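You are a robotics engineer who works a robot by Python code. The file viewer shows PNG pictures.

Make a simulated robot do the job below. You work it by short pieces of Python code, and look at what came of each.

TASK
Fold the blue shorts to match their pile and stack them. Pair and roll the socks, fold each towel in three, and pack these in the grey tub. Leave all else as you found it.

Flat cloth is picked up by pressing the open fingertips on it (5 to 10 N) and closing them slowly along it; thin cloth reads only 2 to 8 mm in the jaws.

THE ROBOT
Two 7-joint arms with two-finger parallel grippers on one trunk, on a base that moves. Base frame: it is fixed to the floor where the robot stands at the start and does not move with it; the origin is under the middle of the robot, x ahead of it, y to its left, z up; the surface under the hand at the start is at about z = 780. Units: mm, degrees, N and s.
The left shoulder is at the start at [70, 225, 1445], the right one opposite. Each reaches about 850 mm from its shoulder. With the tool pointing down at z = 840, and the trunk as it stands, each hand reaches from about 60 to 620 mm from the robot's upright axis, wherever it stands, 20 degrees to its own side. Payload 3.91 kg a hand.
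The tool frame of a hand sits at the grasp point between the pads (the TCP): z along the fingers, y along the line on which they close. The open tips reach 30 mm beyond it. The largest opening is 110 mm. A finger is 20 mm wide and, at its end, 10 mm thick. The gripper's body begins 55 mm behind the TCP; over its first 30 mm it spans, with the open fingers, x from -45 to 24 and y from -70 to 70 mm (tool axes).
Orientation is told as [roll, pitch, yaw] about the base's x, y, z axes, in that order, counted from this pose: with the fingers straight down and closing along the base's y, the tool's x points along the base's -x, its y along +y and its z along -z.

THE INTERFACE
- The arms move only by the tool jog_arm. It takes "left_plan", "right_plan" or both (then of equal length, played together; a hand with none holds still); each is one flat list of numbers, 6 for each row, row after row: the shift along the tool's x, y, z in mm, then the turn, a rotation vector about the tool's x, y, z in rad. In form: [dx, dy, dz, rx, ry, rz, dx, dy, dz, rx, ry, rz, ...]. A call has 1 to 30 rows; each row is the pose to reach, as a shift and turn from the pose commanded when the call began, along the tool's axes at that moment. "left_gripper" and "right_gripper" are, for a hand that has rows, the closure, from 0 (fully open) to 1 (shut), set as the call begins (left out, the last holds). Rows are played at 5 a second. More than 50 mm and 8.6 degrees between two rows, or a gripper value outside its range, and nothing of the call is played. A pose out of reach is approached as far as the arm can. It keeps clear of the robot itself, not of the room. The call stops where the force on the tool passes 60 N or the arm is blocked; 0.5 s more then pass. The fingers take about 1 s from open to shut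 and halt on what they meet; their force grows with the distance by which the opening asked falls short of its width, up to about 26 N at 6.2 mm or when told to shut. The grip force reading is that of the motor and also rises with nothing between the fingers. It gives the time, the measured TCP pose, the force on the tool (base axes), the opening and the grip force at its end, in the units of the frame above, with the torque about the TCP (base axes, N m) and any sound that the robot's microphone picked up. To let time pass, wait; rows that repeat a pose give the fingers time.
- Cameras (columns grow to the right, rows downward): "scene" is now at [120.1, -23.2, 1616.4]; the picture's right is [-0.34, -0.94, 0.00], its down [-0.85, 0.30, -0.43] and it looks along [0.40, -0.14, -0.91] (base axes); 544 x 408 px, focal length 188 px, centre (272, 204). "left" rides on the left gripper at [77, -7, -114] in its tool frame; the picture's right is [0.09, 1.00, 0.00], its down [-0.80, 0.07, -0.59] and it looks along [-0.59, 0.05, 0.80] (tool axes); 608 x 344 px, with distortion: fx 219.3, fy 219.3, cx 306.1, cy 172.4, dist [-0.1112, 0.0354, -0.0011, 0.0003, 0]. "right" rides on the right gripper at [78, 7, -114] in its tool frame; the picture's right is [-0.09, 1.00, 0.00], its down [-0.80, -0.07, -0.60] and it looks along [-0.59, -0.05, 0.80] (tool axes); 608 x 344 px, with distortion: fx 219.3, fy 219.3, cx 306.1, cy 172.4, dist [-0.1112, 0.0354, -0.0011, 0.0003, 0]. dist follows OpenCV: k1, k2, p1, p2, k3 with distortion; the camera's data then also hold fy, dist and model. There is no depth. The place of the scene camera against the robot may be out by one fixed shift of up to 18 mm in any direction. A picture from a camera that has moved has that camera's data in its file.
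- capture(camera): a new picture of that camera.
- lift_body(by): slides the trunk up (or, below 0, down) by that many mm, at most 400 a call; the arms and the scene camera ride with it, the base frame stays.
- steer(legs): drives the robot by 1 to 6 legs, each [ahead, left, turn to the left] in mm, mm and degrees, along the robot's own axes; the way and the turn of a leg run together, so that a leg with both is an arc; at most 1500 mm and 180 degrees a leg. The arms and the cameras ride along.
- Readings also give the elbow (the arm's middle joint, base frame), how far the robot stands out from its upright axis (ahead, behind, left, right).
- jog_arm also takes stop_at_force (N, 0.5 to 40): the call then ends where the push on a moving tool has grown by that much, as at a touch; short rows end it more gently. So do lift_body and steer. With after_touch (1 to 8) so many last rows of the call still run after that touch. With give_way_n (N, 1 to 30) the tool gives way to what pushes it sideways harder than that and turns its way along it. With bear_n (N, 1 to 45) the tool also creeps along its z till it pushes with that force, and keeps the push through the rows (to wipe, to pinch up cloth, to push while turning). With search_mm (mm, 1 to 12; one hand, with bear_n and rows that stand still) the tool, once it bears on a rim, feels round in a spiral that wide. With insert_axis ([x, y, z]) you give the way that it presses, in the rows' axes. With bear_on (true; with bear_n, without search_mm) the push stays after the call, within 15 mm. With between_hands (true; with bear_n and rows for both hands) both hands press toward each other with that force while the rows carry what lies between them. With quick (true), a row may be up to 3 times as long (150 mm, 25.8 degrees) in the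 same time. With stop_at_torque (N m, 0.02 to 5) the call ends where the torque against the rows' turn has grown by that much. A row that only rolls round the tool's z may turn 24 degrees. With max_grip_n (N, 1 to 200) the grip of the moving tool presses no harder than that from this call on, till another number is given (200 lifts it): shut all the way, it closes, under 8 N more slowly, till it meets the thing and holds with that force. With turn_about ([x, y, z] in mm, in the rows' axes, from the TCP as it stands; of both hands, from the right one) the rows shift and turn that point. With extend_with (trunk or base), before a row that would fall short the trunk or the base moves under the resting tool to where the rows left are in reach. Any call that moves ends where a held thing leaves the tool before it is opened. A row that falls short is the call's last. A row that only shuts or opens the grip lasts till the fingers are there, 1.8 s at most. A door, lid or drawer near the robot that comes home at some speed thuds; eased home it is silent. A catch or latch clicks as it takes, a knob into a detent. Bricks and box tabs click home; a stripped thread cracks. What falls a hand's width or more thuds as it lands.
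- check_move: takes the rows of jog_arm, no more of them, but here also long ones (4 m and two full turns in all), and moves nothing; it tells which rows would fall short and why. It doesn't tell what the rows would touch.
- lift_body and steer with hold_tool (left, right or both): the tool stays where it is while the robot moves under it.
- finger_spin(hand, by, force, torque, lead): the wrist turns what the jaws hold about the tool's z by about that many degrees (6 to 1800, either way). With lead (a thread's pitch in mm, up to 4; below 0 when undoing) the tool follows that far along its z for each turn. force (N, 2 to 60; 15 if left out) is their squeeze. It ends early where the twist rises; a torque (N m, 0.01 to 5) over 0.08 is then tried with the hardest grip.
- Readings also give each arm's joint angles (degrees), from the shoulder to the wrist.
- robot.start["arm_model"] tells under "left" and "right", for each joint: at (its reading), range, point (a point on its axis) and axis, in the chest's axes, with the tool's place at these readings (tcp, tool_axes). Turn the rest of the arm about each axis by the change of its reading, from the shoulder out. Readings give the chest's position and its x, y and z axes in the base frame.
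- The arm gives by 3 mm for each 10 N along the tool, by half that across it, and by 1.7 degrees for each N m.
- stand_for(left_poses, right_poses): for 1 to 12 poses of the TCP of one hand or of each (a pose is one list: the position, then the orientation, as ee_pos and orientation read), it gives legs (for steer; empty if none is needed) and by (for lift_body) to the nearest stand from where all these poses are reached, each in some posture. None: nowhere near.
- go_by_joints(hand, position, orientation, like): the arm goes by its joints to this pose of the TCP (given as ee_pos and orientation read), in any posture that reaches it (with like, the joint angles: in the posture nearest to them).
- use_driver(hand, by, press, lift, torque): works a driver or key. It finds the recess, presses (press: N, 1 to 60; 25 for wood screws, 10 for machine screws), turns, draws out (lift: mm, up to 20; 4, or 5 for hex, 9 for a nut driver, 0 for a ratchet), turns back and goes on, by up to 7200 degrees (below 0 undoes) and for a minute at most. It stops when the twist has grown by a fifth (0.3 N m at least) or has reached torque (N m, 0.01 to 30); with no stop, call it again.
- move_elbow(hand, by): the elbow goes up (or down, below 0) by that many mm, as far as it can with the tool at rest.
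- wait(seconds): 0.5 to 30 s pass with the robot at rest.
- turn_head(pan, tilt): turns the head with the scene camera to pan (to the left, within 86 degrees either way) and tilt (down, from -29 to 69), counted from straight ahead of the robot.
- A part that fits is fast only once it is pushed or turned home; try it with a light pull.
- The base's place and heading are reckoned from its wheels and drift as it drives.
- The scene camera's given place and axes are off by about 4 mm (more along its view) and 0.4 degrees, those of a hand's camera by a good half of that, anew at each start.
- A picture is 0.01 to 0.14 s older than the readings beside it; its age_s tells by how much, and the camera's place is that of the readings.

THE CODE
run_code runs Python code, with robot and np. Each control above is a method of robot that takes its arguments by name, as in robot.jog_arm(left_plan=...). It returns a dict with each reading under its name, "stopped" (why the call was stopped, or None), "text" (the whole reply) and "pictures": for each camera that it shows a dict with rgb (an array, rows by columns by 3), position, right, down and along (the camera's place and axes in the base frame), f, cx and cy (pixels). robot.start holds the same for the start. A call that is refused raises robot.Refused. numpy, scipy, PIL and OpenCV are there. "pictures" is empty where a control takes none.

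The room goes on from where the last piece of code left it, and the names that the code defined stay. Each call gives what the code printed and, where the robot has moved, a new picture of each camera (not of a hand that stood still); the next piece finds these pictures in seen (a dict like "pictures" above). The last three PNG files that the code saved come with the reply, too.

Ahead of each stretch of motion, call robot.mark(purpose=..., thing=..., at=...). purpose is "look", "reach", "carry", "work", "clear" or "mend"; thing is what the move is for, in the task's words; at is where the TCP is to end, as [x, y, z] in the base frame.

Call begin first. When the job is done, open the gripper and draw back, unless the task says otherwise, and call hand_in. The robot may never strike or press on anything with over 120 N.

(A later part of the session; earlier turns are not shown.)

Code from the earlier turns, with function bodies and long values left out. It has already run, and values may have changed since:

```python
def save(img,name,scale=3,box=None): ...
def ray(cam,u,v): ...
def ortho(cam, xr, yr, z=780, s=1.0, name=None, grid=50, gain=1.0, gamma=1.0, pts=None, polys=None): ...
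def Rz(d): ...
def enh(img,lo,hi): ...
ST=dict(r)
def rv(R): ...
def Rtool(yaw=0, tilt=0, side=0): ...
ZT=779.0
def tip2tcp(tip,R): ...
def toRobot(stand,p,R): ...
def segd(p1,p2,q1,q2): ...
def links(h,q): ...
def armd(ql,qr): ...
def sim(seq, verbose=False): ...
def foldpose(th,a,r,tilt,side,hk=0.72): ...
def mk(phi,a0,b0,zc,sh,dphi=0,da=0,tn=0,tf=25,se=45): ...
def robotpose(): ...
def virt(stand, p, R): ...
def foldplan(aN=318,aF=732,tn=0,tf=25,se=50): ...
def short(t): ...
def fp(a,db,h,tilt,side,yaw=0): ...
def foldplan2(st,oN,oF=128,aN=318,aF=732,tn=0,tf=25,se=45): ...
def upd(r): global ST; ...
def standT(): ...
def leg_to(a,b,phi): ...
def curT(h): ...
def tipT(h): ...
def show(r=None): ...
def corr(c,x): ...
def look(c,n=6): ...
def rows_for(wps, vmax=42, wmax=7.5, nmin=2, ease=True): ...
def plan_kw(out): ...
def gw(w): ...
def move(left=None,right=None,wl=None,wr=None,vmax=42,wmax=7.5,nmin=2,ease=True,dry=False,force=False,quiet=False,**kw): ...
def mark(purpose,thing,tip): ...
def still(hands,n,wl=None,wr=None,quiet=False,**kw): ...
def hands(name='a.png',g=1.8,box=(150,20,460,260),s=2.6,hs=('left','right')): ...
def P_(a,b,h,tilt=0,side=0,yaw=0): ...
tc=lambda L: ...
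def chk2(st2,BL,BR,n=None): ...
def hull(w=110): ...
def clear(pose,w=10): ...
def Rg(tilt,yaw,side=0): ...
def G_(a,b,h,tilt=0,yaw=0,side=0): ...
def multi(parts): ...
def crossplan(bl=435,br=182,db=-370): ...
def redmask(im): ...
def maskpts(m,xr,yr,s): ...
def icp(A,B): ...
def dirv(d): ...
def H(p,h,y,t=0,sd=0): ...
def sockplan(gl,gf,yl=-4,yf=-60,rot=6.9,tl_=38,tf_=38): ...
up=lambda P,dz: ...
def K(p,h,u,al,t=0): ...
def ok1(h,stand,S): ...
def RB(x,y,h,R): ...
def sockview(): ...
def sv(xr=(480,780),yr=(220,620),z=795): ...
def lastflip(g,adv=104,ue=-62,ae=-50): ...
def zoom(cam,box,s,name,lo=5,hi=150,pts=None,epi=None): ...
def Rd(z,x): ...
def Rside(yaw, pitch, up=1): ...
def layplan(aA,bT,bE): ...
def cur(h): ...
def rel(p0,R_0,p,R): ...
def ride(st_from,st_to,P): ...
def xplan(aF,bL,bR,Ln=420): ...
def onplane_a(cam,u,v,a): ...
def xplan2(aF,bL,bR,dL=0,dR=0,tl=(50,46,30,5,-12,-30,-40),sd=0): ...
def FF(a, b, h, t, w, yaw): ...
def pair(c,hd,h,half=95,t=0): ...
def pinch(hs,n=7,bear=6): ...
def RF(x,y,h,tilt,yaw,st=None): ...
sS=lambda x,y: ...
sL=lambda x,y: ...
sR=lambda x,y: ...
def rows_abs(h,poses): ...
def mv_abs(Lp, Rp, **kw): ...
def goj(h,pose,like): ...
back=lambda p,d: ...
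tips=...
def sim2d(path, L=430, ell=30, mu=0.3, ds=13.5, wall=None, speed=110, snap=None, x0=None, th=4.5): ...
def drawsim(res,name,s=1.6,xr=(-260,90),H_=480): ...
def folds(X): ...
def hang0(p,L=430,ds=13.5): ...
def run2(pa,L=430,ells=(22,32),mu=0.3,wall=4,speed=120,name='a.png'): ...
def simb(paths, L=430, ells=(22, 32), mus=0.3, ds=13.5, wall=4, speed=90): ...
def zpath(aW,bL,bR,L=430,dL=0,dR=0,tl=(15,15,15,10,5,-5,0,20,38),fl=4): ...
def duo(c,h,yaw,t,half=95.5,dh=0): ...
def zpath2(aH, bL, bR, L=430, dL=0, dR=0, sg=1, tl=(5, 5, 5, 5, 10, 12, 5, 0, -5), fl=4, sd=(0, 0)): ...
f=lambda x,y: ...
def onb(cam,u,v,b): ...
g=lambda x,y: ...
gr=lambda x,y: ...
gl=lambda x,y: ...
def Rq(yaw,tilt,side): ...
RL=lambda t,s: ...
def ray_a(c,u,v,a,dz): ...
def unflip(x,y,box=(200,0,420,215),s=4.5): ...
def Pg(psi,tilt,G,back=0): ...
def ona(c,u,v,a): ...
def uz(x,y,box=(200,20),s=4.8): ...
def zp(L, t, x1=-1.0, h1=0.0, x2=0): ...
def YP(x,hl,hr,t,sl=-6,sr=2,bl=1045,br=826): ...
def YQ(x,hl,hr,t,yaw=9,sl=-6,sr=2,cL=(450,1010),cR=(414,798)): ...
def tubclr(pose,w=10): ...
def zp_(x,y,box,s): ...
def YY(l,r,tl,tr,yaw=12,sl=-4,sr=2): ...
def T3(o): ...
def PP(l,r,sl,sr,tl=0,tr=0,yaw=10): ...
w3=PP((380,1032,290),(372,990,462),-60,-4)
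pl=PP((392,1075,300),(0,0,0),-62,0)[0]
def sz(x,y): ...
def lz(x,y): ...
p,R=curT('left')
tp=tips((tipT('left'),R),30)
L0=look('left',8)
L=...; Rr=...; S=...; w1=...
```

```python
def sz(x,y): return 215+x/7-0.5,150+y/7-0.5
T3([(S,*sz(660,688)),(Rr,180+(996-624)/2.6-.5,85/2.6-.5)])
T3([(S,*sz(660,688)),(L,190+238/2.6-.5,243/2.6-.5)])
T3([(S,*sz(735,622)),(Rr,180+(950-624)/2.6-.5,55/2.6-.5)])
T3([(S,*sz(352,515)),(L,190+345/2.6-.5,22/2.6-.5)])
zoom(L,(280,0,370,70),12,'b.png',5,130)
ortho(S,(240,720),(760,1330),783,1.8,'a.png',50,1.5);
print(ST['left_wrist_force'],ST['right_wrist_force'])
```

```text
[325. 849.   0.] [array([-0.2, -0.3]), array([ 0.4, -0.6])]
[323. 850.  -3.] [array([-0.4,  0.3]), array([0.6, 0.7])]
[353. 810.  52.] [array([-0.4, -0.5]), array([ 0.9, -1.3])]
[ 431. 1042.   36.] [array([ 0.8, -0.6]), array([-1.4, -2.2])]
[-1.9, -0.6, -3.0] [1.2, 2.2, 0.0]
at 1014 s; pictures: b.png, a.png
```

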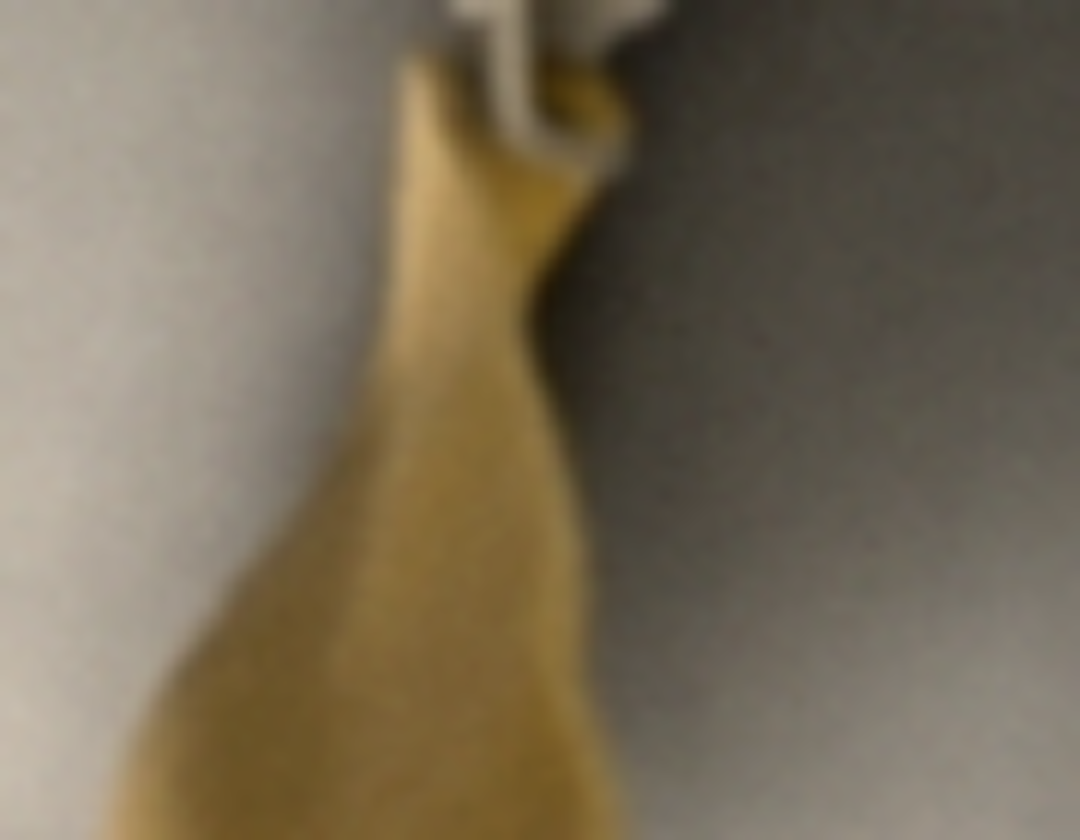

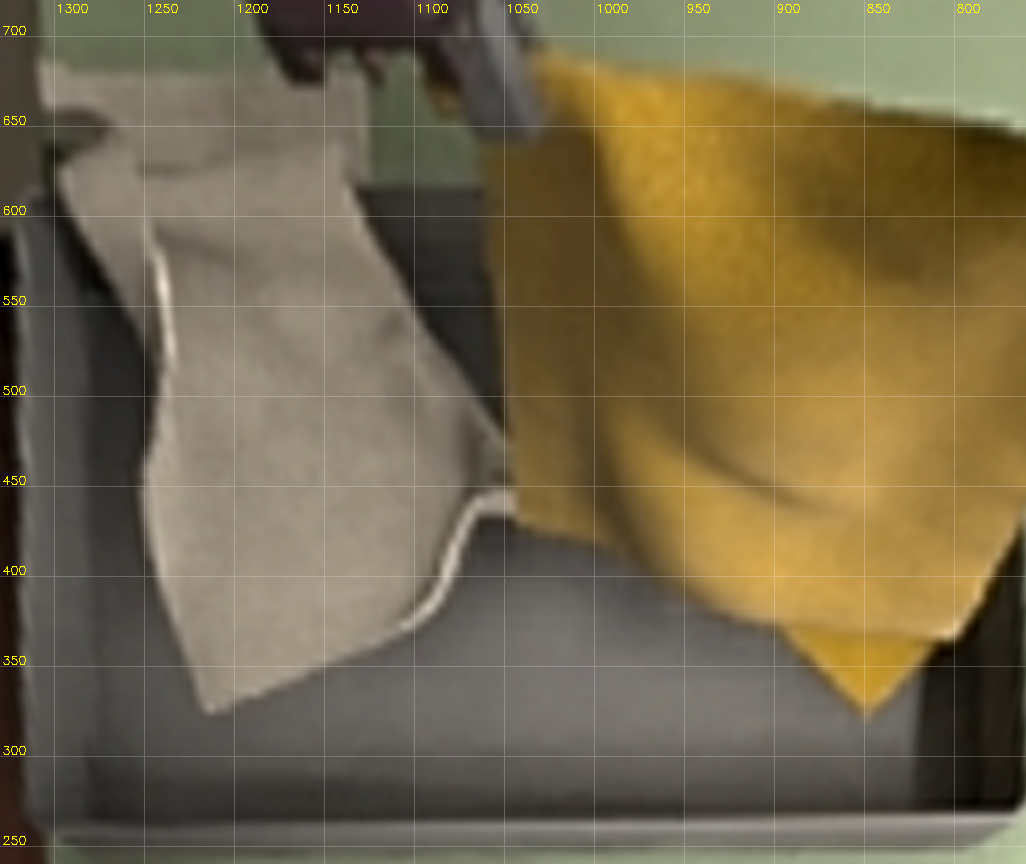

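```python
cL=(452,1018);cR=(421,820)
def YZ(xl,xr,hl,hr,t=0,yaw=9,sl=-12,sr=8,cL=cL,cR=cR):
    d=np.array([np.cos(np.radians(-yaw)),np.sin(np.radians(-yaw))])
    return (list(np.array(cL)+xl*d)+[ZT+hl],Rz(-yaw)@Rg(t,-90,sl)),(list(np.array(cR)+xr*d)+[ZT+hr],Rz(-yaw)@Rg(t,90,sr))
w1=YZ(-10,-5,408,435,4);w2=YZ(45,85,405,436,12)
w2=(w2[0],([w2[1][0][0],w2[1][0][1]+20,w2[1][0][2]],w2[1][1]))
for w in (w1,w2): print(np.round(w[0][0]),np.round(w[1][0]),np.linalg.norm(np.array(w[0][0])-w[1][0]))
mark('work','yellow towel',w2[0][0])
move(left=[w1[0],w2[0]],right=[w1[1],w2[1]],vmax=22)
def views(sb=(215,150,365,280),ss=7):
    global L,S,Rr
    L=look('left',8);S=look('scene',10);Rr=look('right',8)
    zoom(S,sb,ss,'a.png',5,190)
    save(np.hstack([enh(L['rgb'],5,150)[0:220,190:430],enh(Rr['rgb'],5,200)[0:220,180:420]]),'b.png',2.6)
views((215,130,365,270))
```

```text
[ 442. 1020. 1187.] [ 416.  821. 1214.] 202.293244709741
[ 496. 1011. 1184.] [ 505.  827. 1215.] 187.04052955842732
t 1017.1 stand [-2.2900e+01  1.0142e+03 -3.0000e-01  1.4387e+03]
 left tip [ 497.8 1011.3 1183.6] ori [  12.1  -11.9 -101.5] F [-0.4  0.4 -1.5] w 2.9 gf 25.9 q [ 104   24 -102   96  -66    6   64]
 right tip [ 505.   826.8 1215.1] ori [-11.9  -7.8  82.7] F [ 0.2  1.  -2.4] w 3.7 gf 3.5 q [ 126   44 -125  108  -62   13   71]
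 left joints allow a turn about the tool's z of: [260.0, -110.0] | right joints allow a turn about the tool's z of: [100.0, -250.0] | stops so far: 1
at 1017 s; pictures: scene, right, left, a.png, b.png
```

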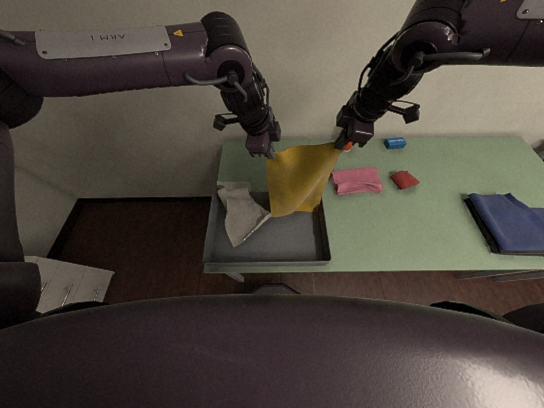

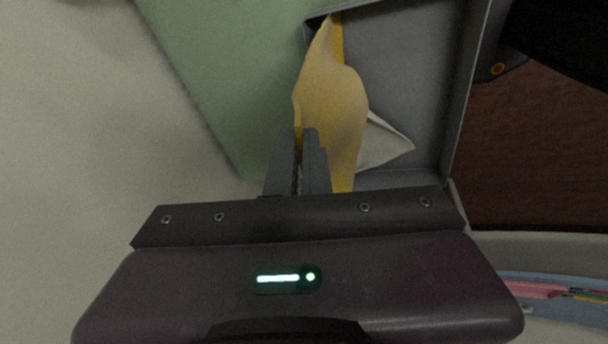

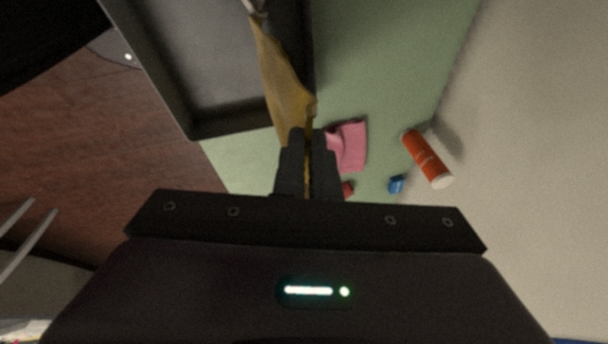

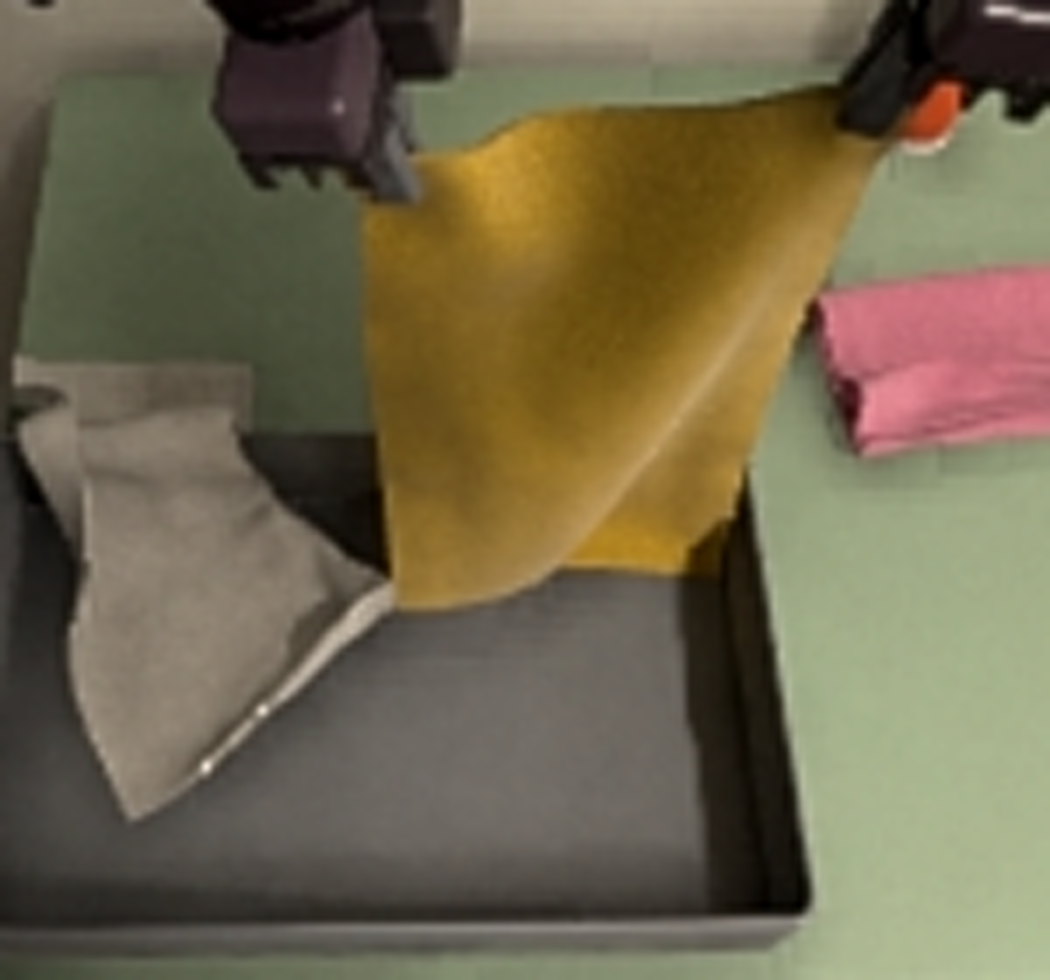

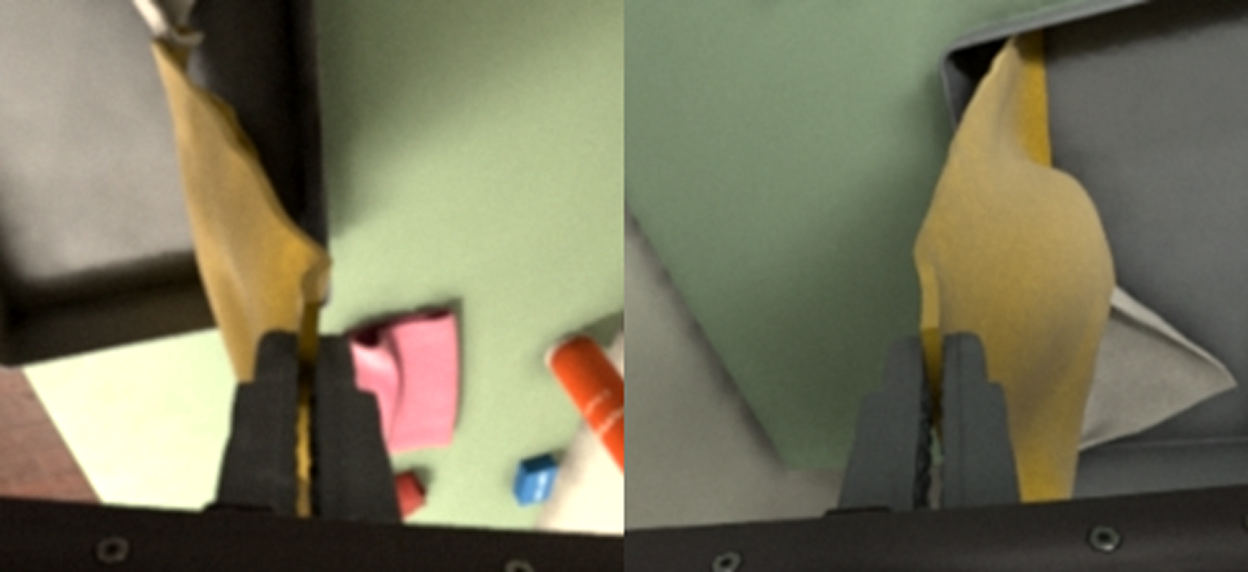

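```python
def sz(x,y): return 215+x/7-0.5,130+y/7-0.5
def rz(x,y): return 180+(x-624)/2.6-.5,y/2.6-.5
def lz(x,y): return 190+x/2.6-.5,y/2.6-.5
T3([(S,*sz(720,575)),(Rr,*rz(1043,28))])
T3([(S,*sz(392,600)),(L,*lz(152,42))])
zoom(S,(265,185,335,230),15,'a.png',5,170,epi=[(Rr,*rz(1046,40),[ZT+h for h in (0,20,40,60,80)]),(Rr,*rz(1050,160),[ZT+h for h in (0,20,40,60,80)])])
zoom(Rr,(290,0,380,90),11,'b.png',5,170);
```

```text
[497. 795.  15.] [array([-0.2, -0.2]), array([ 0.4, -0.6])]
[ 457. 1021.   59.] [array([-0.3,  0.1]), array([0.4, 0.7])]
at 1017 s; pictures: a.png, b.png
```

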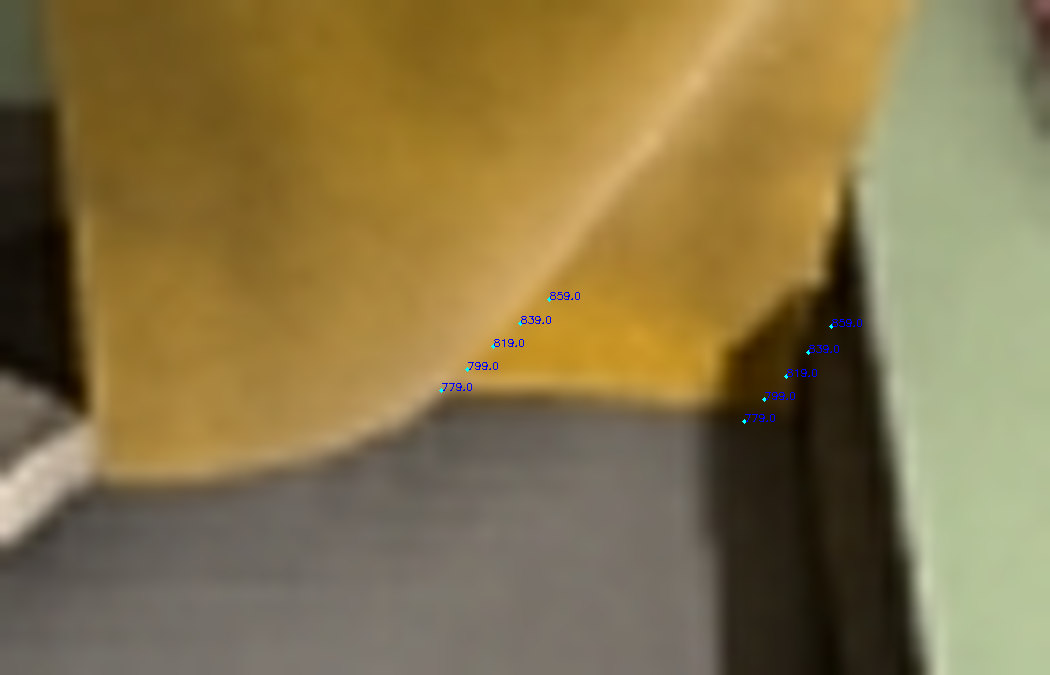

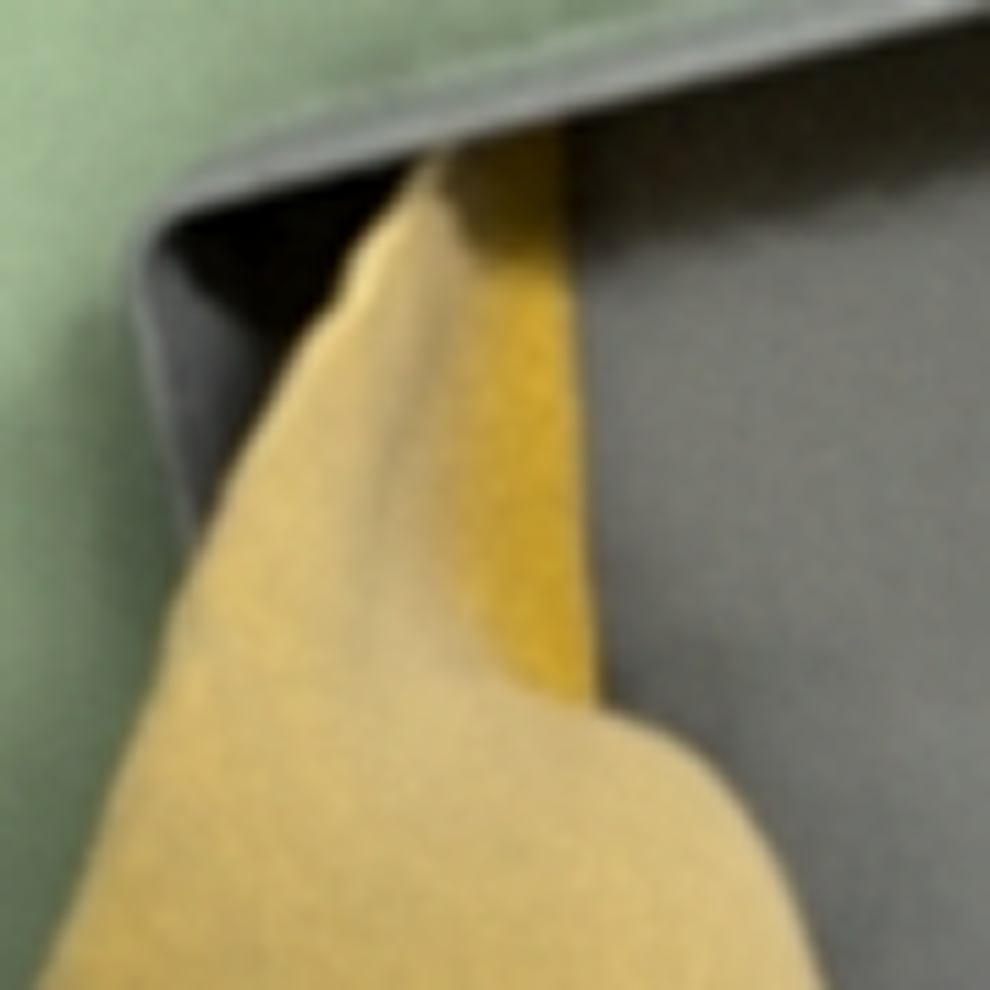

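```python
cL=(511,1018);cR=(483,821)
def YZ(xl,xr,hl,hr,t=0,yaw=8,sl=-12,sr=8):
    d=np.array([np.cos(np.radians(-yaw)),np.sin(np.radians(-yaw))])
    return (list(np.array(cL)+xl*d)+[ZT+hl],Rz(-yaw)@Rg(t,-90,sl)),(list(np.array(cR)+xr*d)+[ZT+hr],Rz(-yaw)@Rg(t,90,sr))
W=[YZ(-10,8,428,454,8),YZ(-45,-40,426,450,5),YZ(-80,-80,402,422,5)]
mark('work','yellow towel',W[-1][0][0])
move(left=[w[0] for w in W],right=[w[1] for w in W],vmax=16)
views((215,130,365,270))
```

```text
t 1020.4 stand [-2.2900e+01  1.0142e+03 -3.0000e-01  1.4391e+03]
 left tip [ 430.5 1029.3 1181.4] ori [  5.1 -11.9 -99. ] F [-2.2  0.1 -2.1] w 2.9 gf 25.8 q [ 104   28 -100  107  -70    9   72]
 right tip [ 403.4  832.5 1200.8] ori [-5.2 -8.  82.5] F [ 2.4 -0.6 -3.6] w 3.7 gf 3.8 q [ 128   52 -124  125  -66   14   78]
 left joints allow a turn about the tool's z of: [260.0, -100.0] | right joints allow a turn about the tool's z of: [90.0, -250.0] | stops so far: 1
at 1022 s; pictures: scene, right, left, a.png, b.png
```

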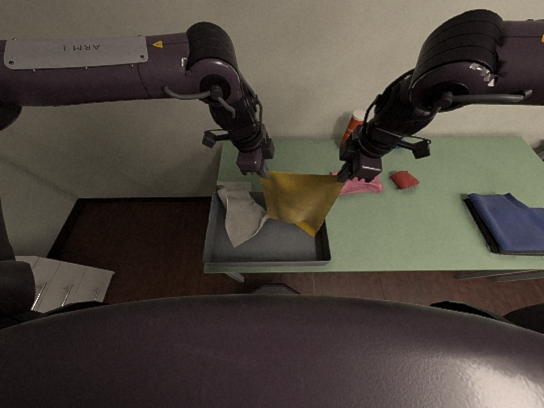

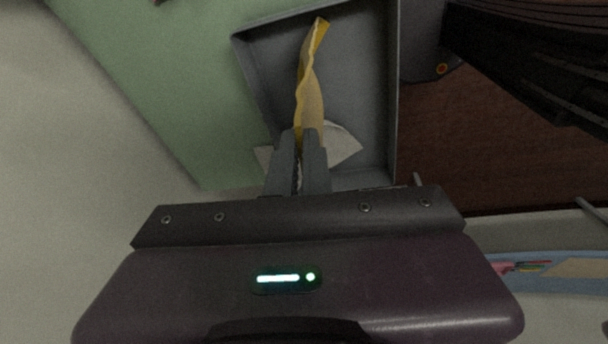

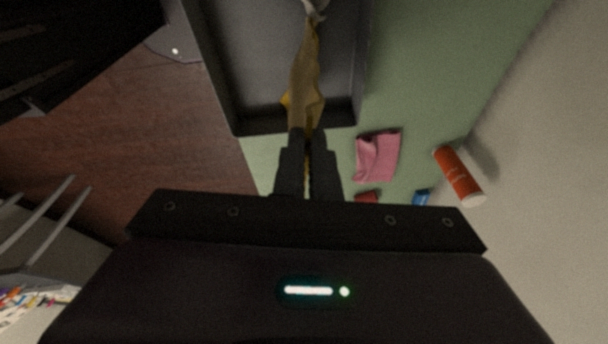

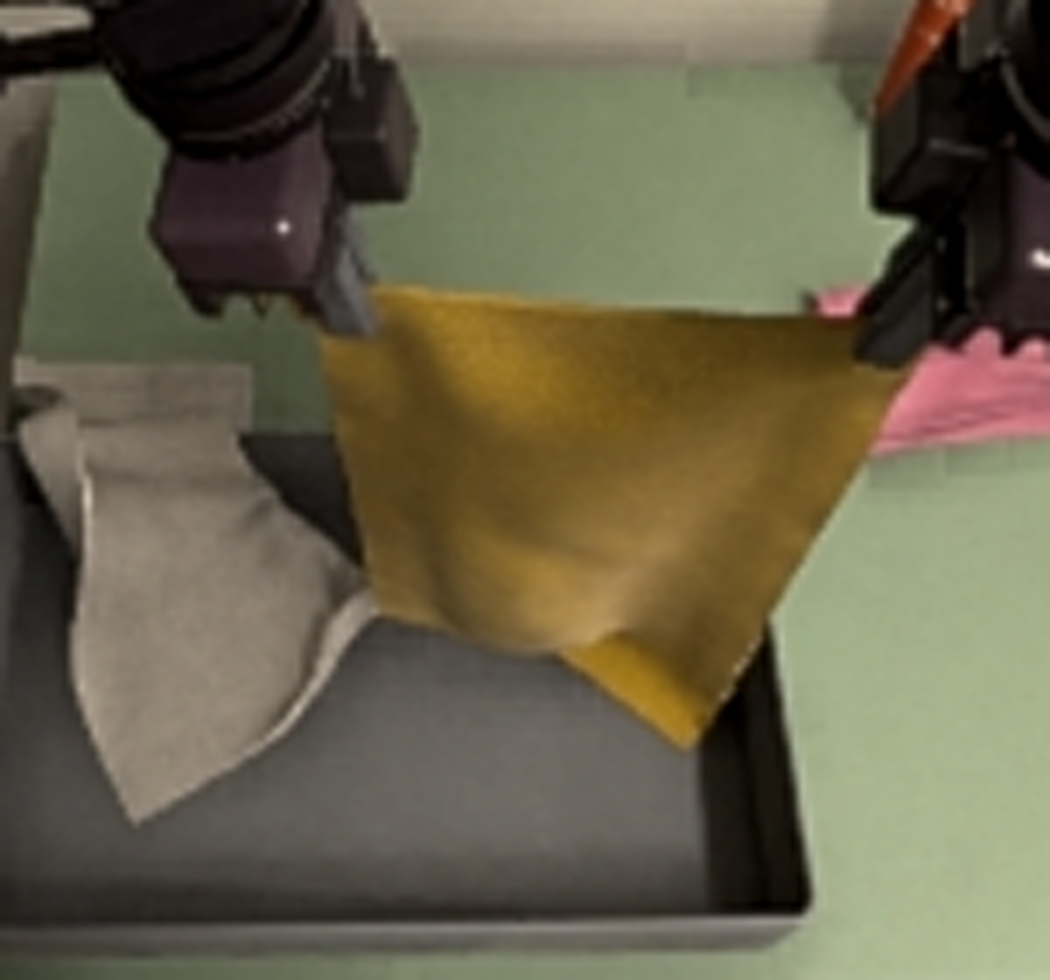

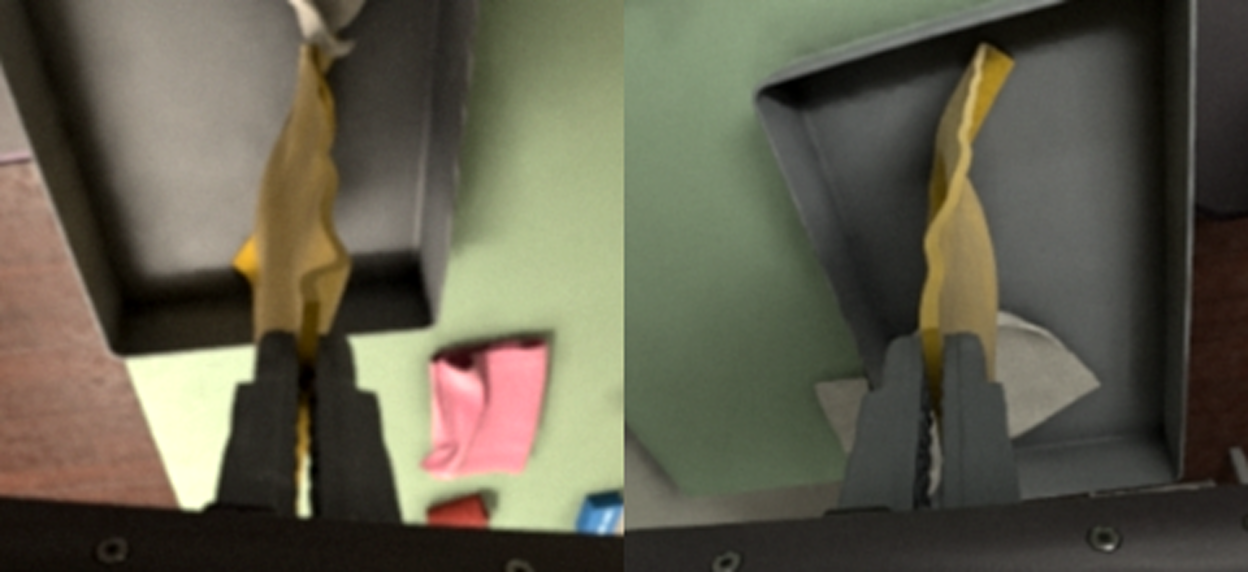

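```python
Rr=look('right',16);S=look('scene',16);L=look('left',16)
T3([(S,*sz(692,750)),(Rr,*rz(1013,65))])
T3([(S,*sz(692,750)),(L,*lz(233,265))])
zoom(S,(265,200,335,245),15,'a.png',5,170,epi=[(Rr,*rz(985,45),[ZT+h for h in (0,20,40,60,80)]),(Rr,*rz(975,130),[ZT+h for h in (0,20,40,60,80)])])
zoom(Rr,(275,5,355,105),10,'b.png',5,190);
```

```text
[374. 827.  12.] [array([-0.4, -0.5]), array([ 0.9, -1.2])]
[375. 824.  -4.] [array([-0.4,  0.4]), array([0.7, 0.8])]
at 1022 s; pictures: a.png, b.png
```

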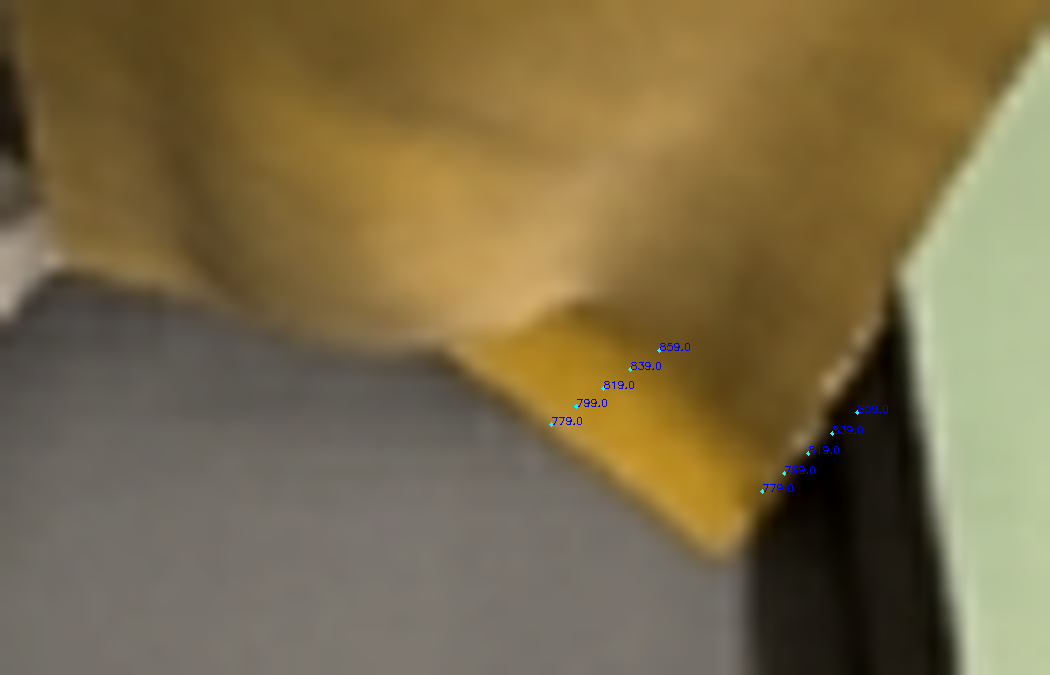

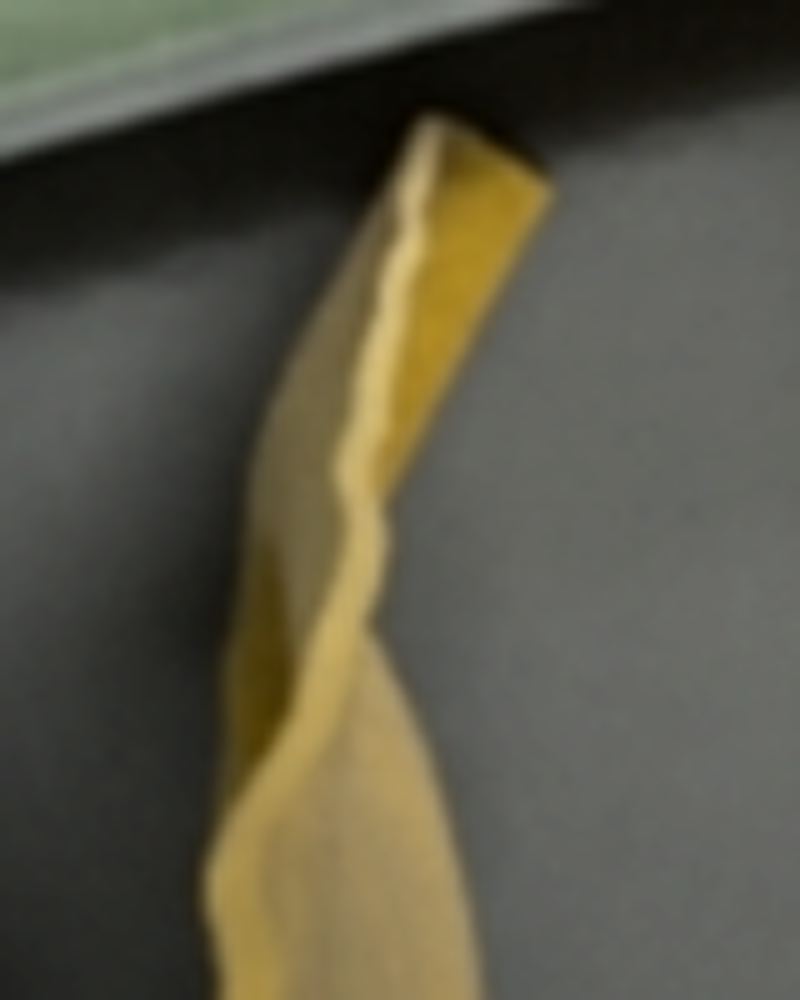

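```python
def HP(l,r,t,yaw,sl=-12,sr=8,tr=None): return YY(l,r,t,t if tr is None else tr,yaw,sl,sr)
for t in (25,35,45):
    W=[HP((455,1022,460),(455,838,530),t/2,2,-20,0),HP((560,1012,480),(625,845,552),t,-15,-24,-4)]
    print(t,end=' ');move(left=[w[0] for w in W],right=[w[1] for w in W],vmax=30,dry=True)
```

```text
25 rows 11 every row is in reach
35 rows 11 every row is in reach
45 rows 11 every row is in reach
at 1022 s; pictures: scene
```

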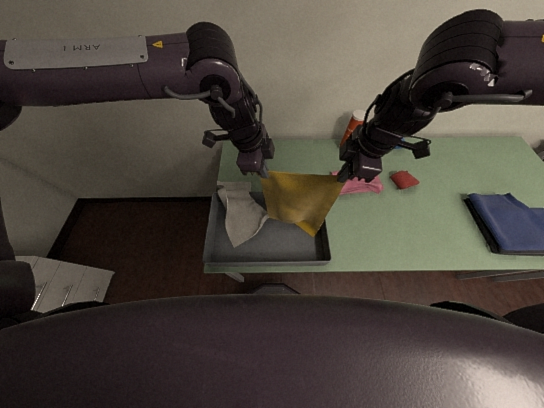

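```python
t=25
W=[HP((455,1022,465),(450,840,530),t/2,2,-18,2),HP((555,1012,485),(620,848,553),t,-15,-22,0)]
mark('mend','yellow towel',W[-1][0][0])
move(left=[w[0] for w in W],right=[w[1] for w in W],vmax=28)
views((205,80,375,270),6)
```

```text
t 1024.6 stand [-2.2900e+01  1.0142e+03 -3.0000e-01  1.4400e+03]
 left tip [ 555.2 1012.7 1263.8] ori [ 26.7 -19.9 -84.9] F [-2.2  0.7 -1.5] w 2.9 gf 26.2 q [108  28 -97 101 -64  -8  84]
 right tip [ 620.3  848.2 1332.5] ori [-25.    0.2 104.9] F [ 0.4 -1.1 -3.8] w 3.7 gf 3.2 q [ 132   30 -124   86  -60   20   42]
 left joints allow a turn about the tool's z of: [280.0, -90.0] | right joints allow a turn about the tool's z of: [140.0, -220.0] | stops so far: 1
at 1028 s; pictures: scene, right, left, a.png, b.png
```

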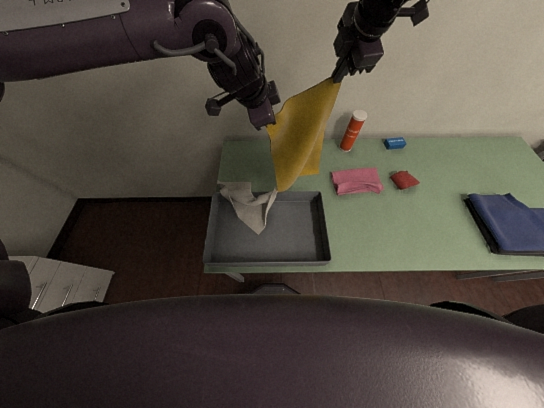

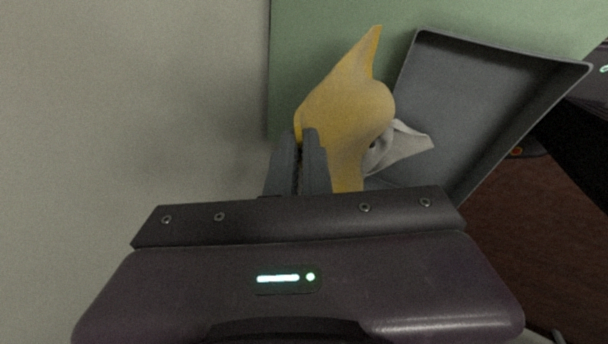

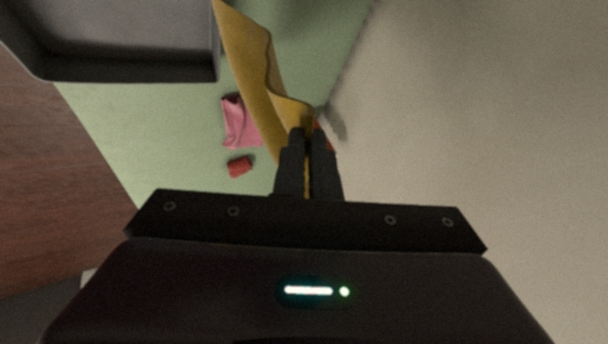

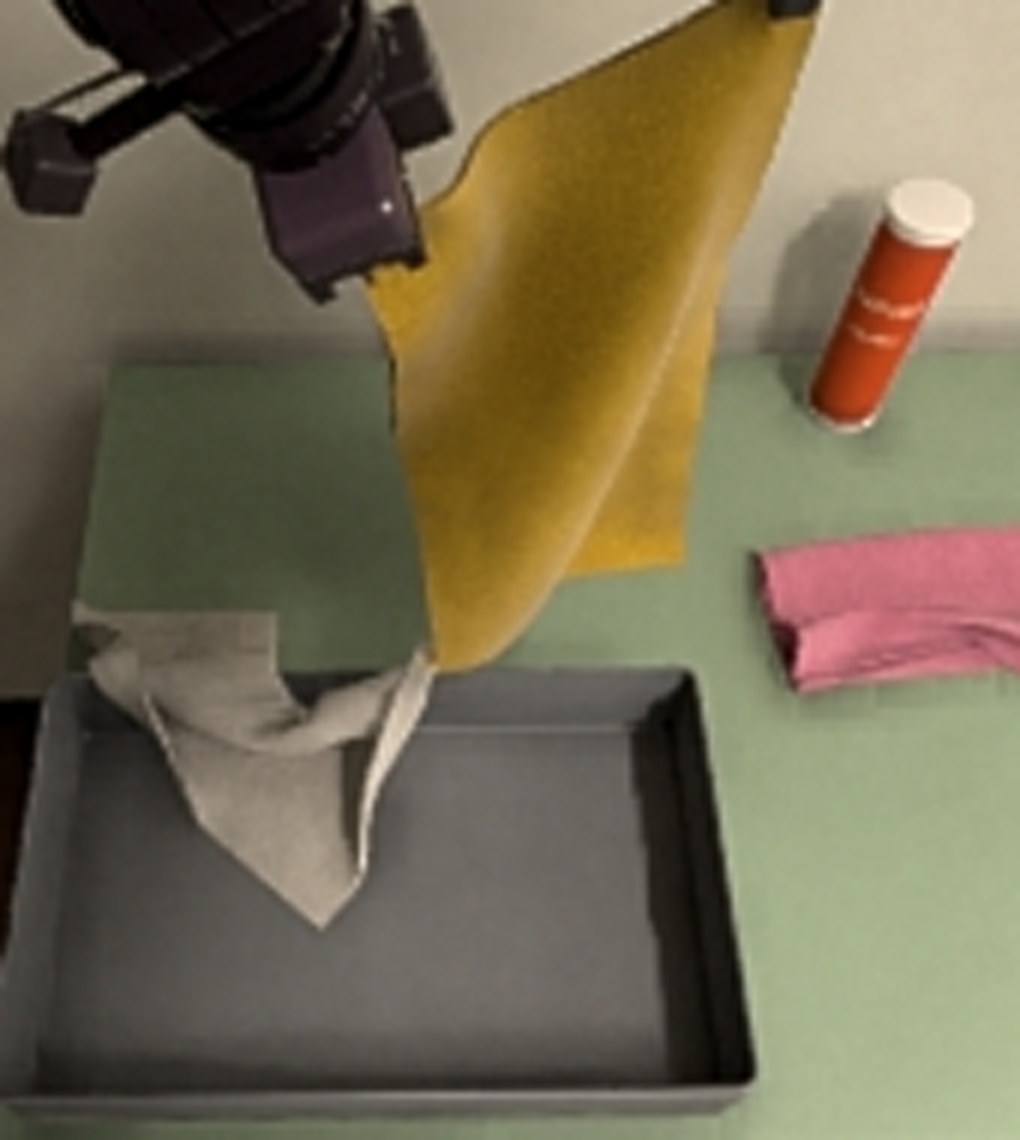

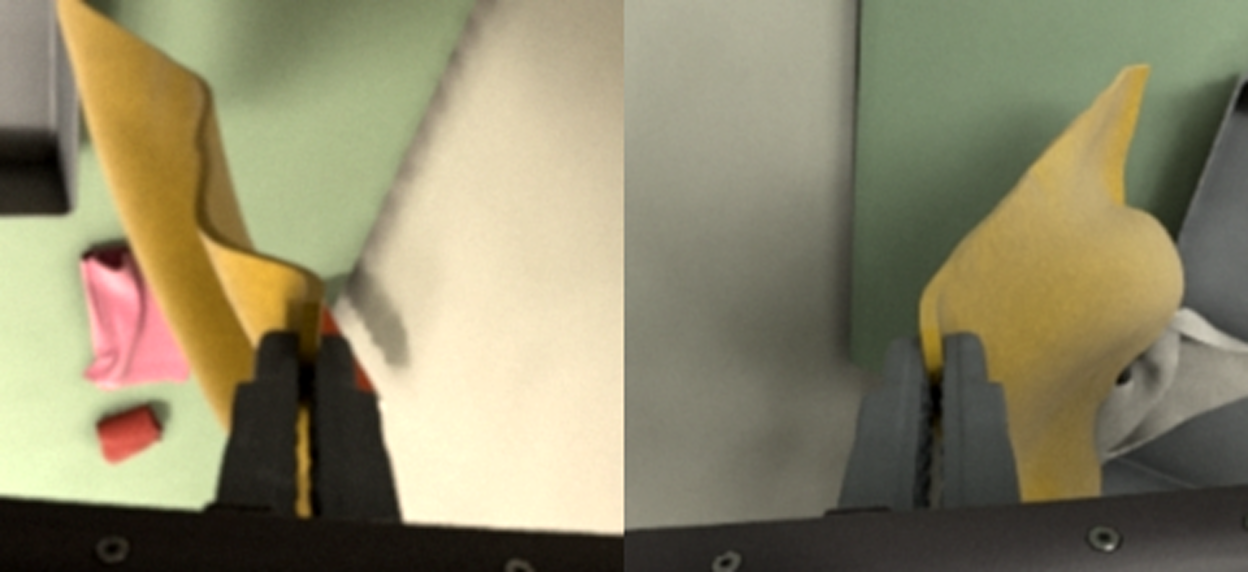

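```python
W=[HP((535,1014,425),(590,838,462),20,-12,-16,4),
   HP((470,1022,400),(480,828,432),10,0,-12,8),
   HP((440,1028,340),(432,829,362),8,4,-10,7)]
mark('work','yellow towel',W[-1][0][0])
move(left=[w[0] for w in W],right=[w[1] for w in W],vmax=20)
views((205,130,365,270),6.5)
```

```text
t 1031.3 stand [-2.2900e+01  1.0142e+03 -3.0000e-01  1.4388e+03]
 left tip [ 440.  1026.  1119.4] ori [  8.2  -9.9 -95.2] F [-0.6 -0.9 -0.9] w 2.6 gf 25.9 q [  97   26 -104  105  -66   -2   75]
 right tip [ 431.1  828.5 1140.4] ori [-7.8 -7.3 87.2] F [ 3.2  1.4 -1.8] w 3.7 gf 3.7 q [ 118   50 -125  119  -61    4   69]
 left joints allow a turn about the tool's z of: [270.0, -100.0] | right joints allow a turn about the tool's z of: [100.0, -240.0] | stops so far: 1
at 1032 s; pictures: scene, right, left, a.png, b.png
```

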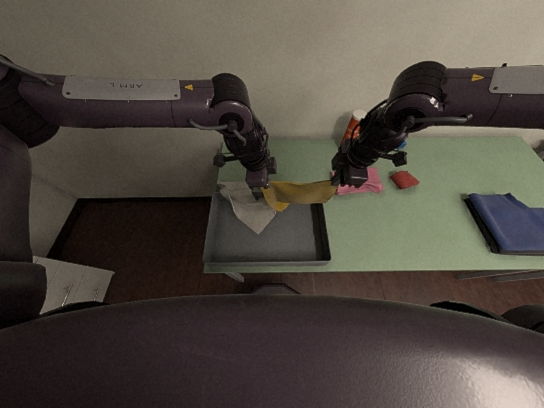

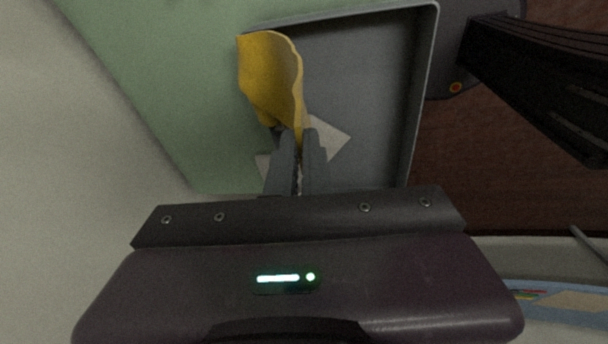

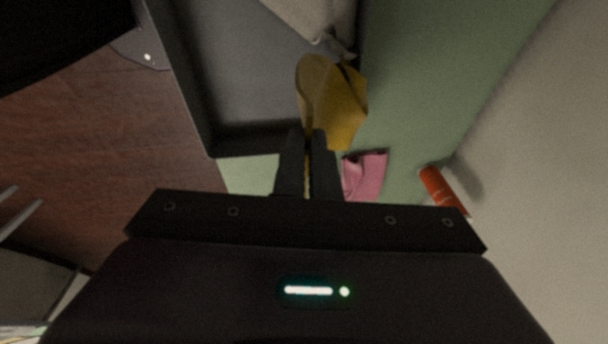

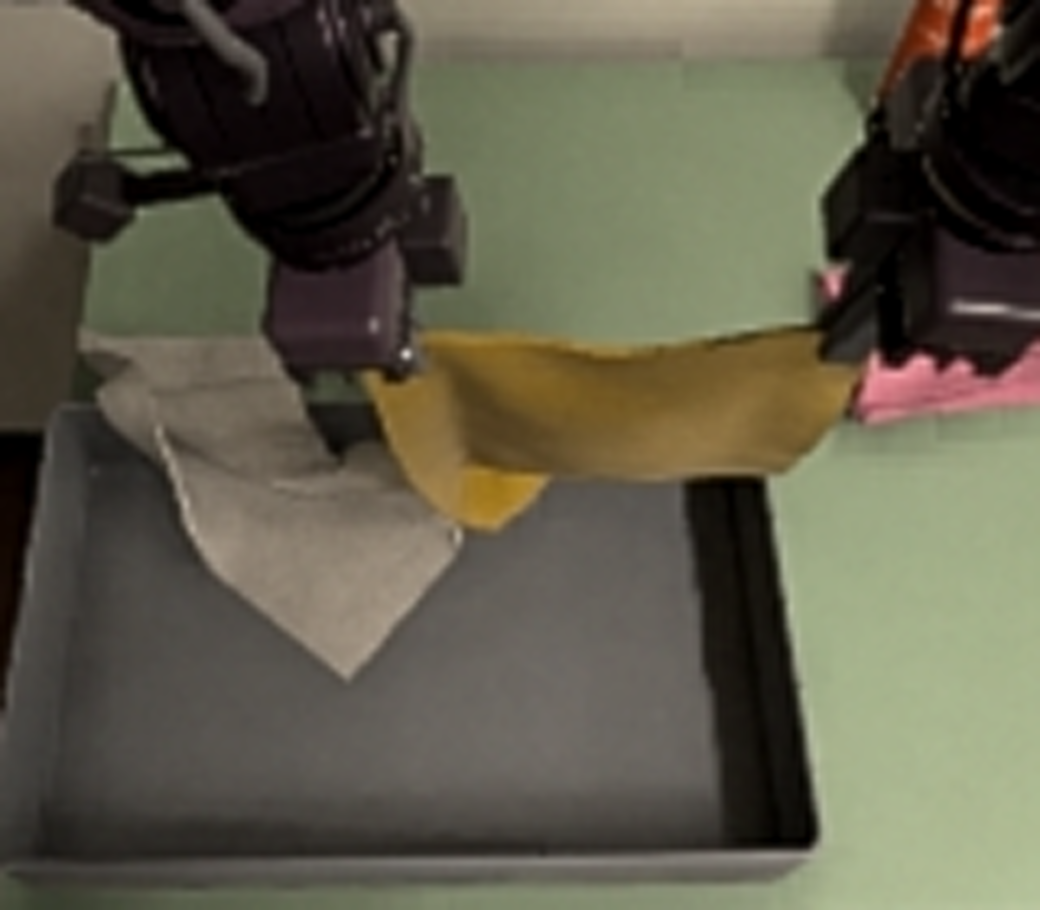

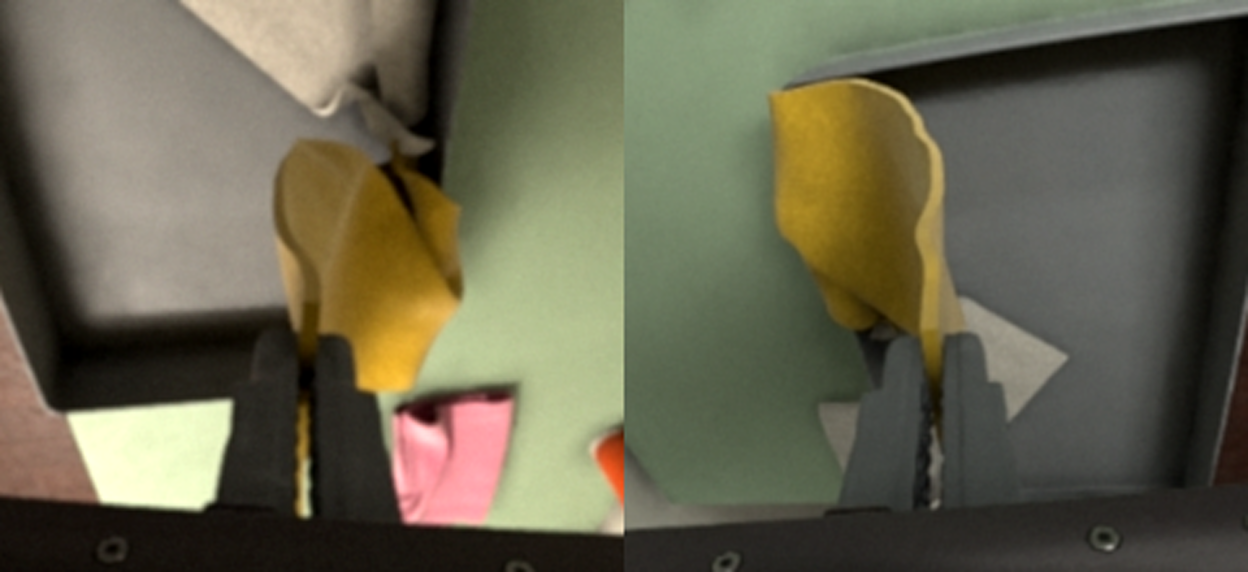

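```python
W=[HP((395,1034,255),(380,836,270),8,5,-8,6),
   HP((305,1046,225),(285,848,240),12,6,-8,6)]
mark('work','yellow towel',W[-1][0][0])
move(left=[w[0] for w in W],right=[w[1] for w in W],vmax=22)
views((205,165,365,290),6.5)
```

```text
t 1034.3 stand [-2.2900e+01  1.0142e+03 -3.0000e-01  1.4399e+03]
 left tip [ 304.  1046.6 1004.2] ori [ 11.9  -7.8 -97.4] F [-0.2 -1.9 -1.1] w 2.9 gf 26.0 q [  84   26 -118  122  -56  -32   82]
 right tip [ 286.2  848.6 1018.4] ori [-12.1  -5.7  85. ] F [ 4.8  1.7 -2. ] w 3.7 gf 3.5 q [  89   53 -126  136  -54  -36   77]
 left joints allow a turn about the tool's z of: [270.0, -100.0] | right joints allow a turn about the tool's z of: [100.0, -250.0] | stops so far: 1
at 1035 s; pictures: scene, right, left, a.png, b.png
```

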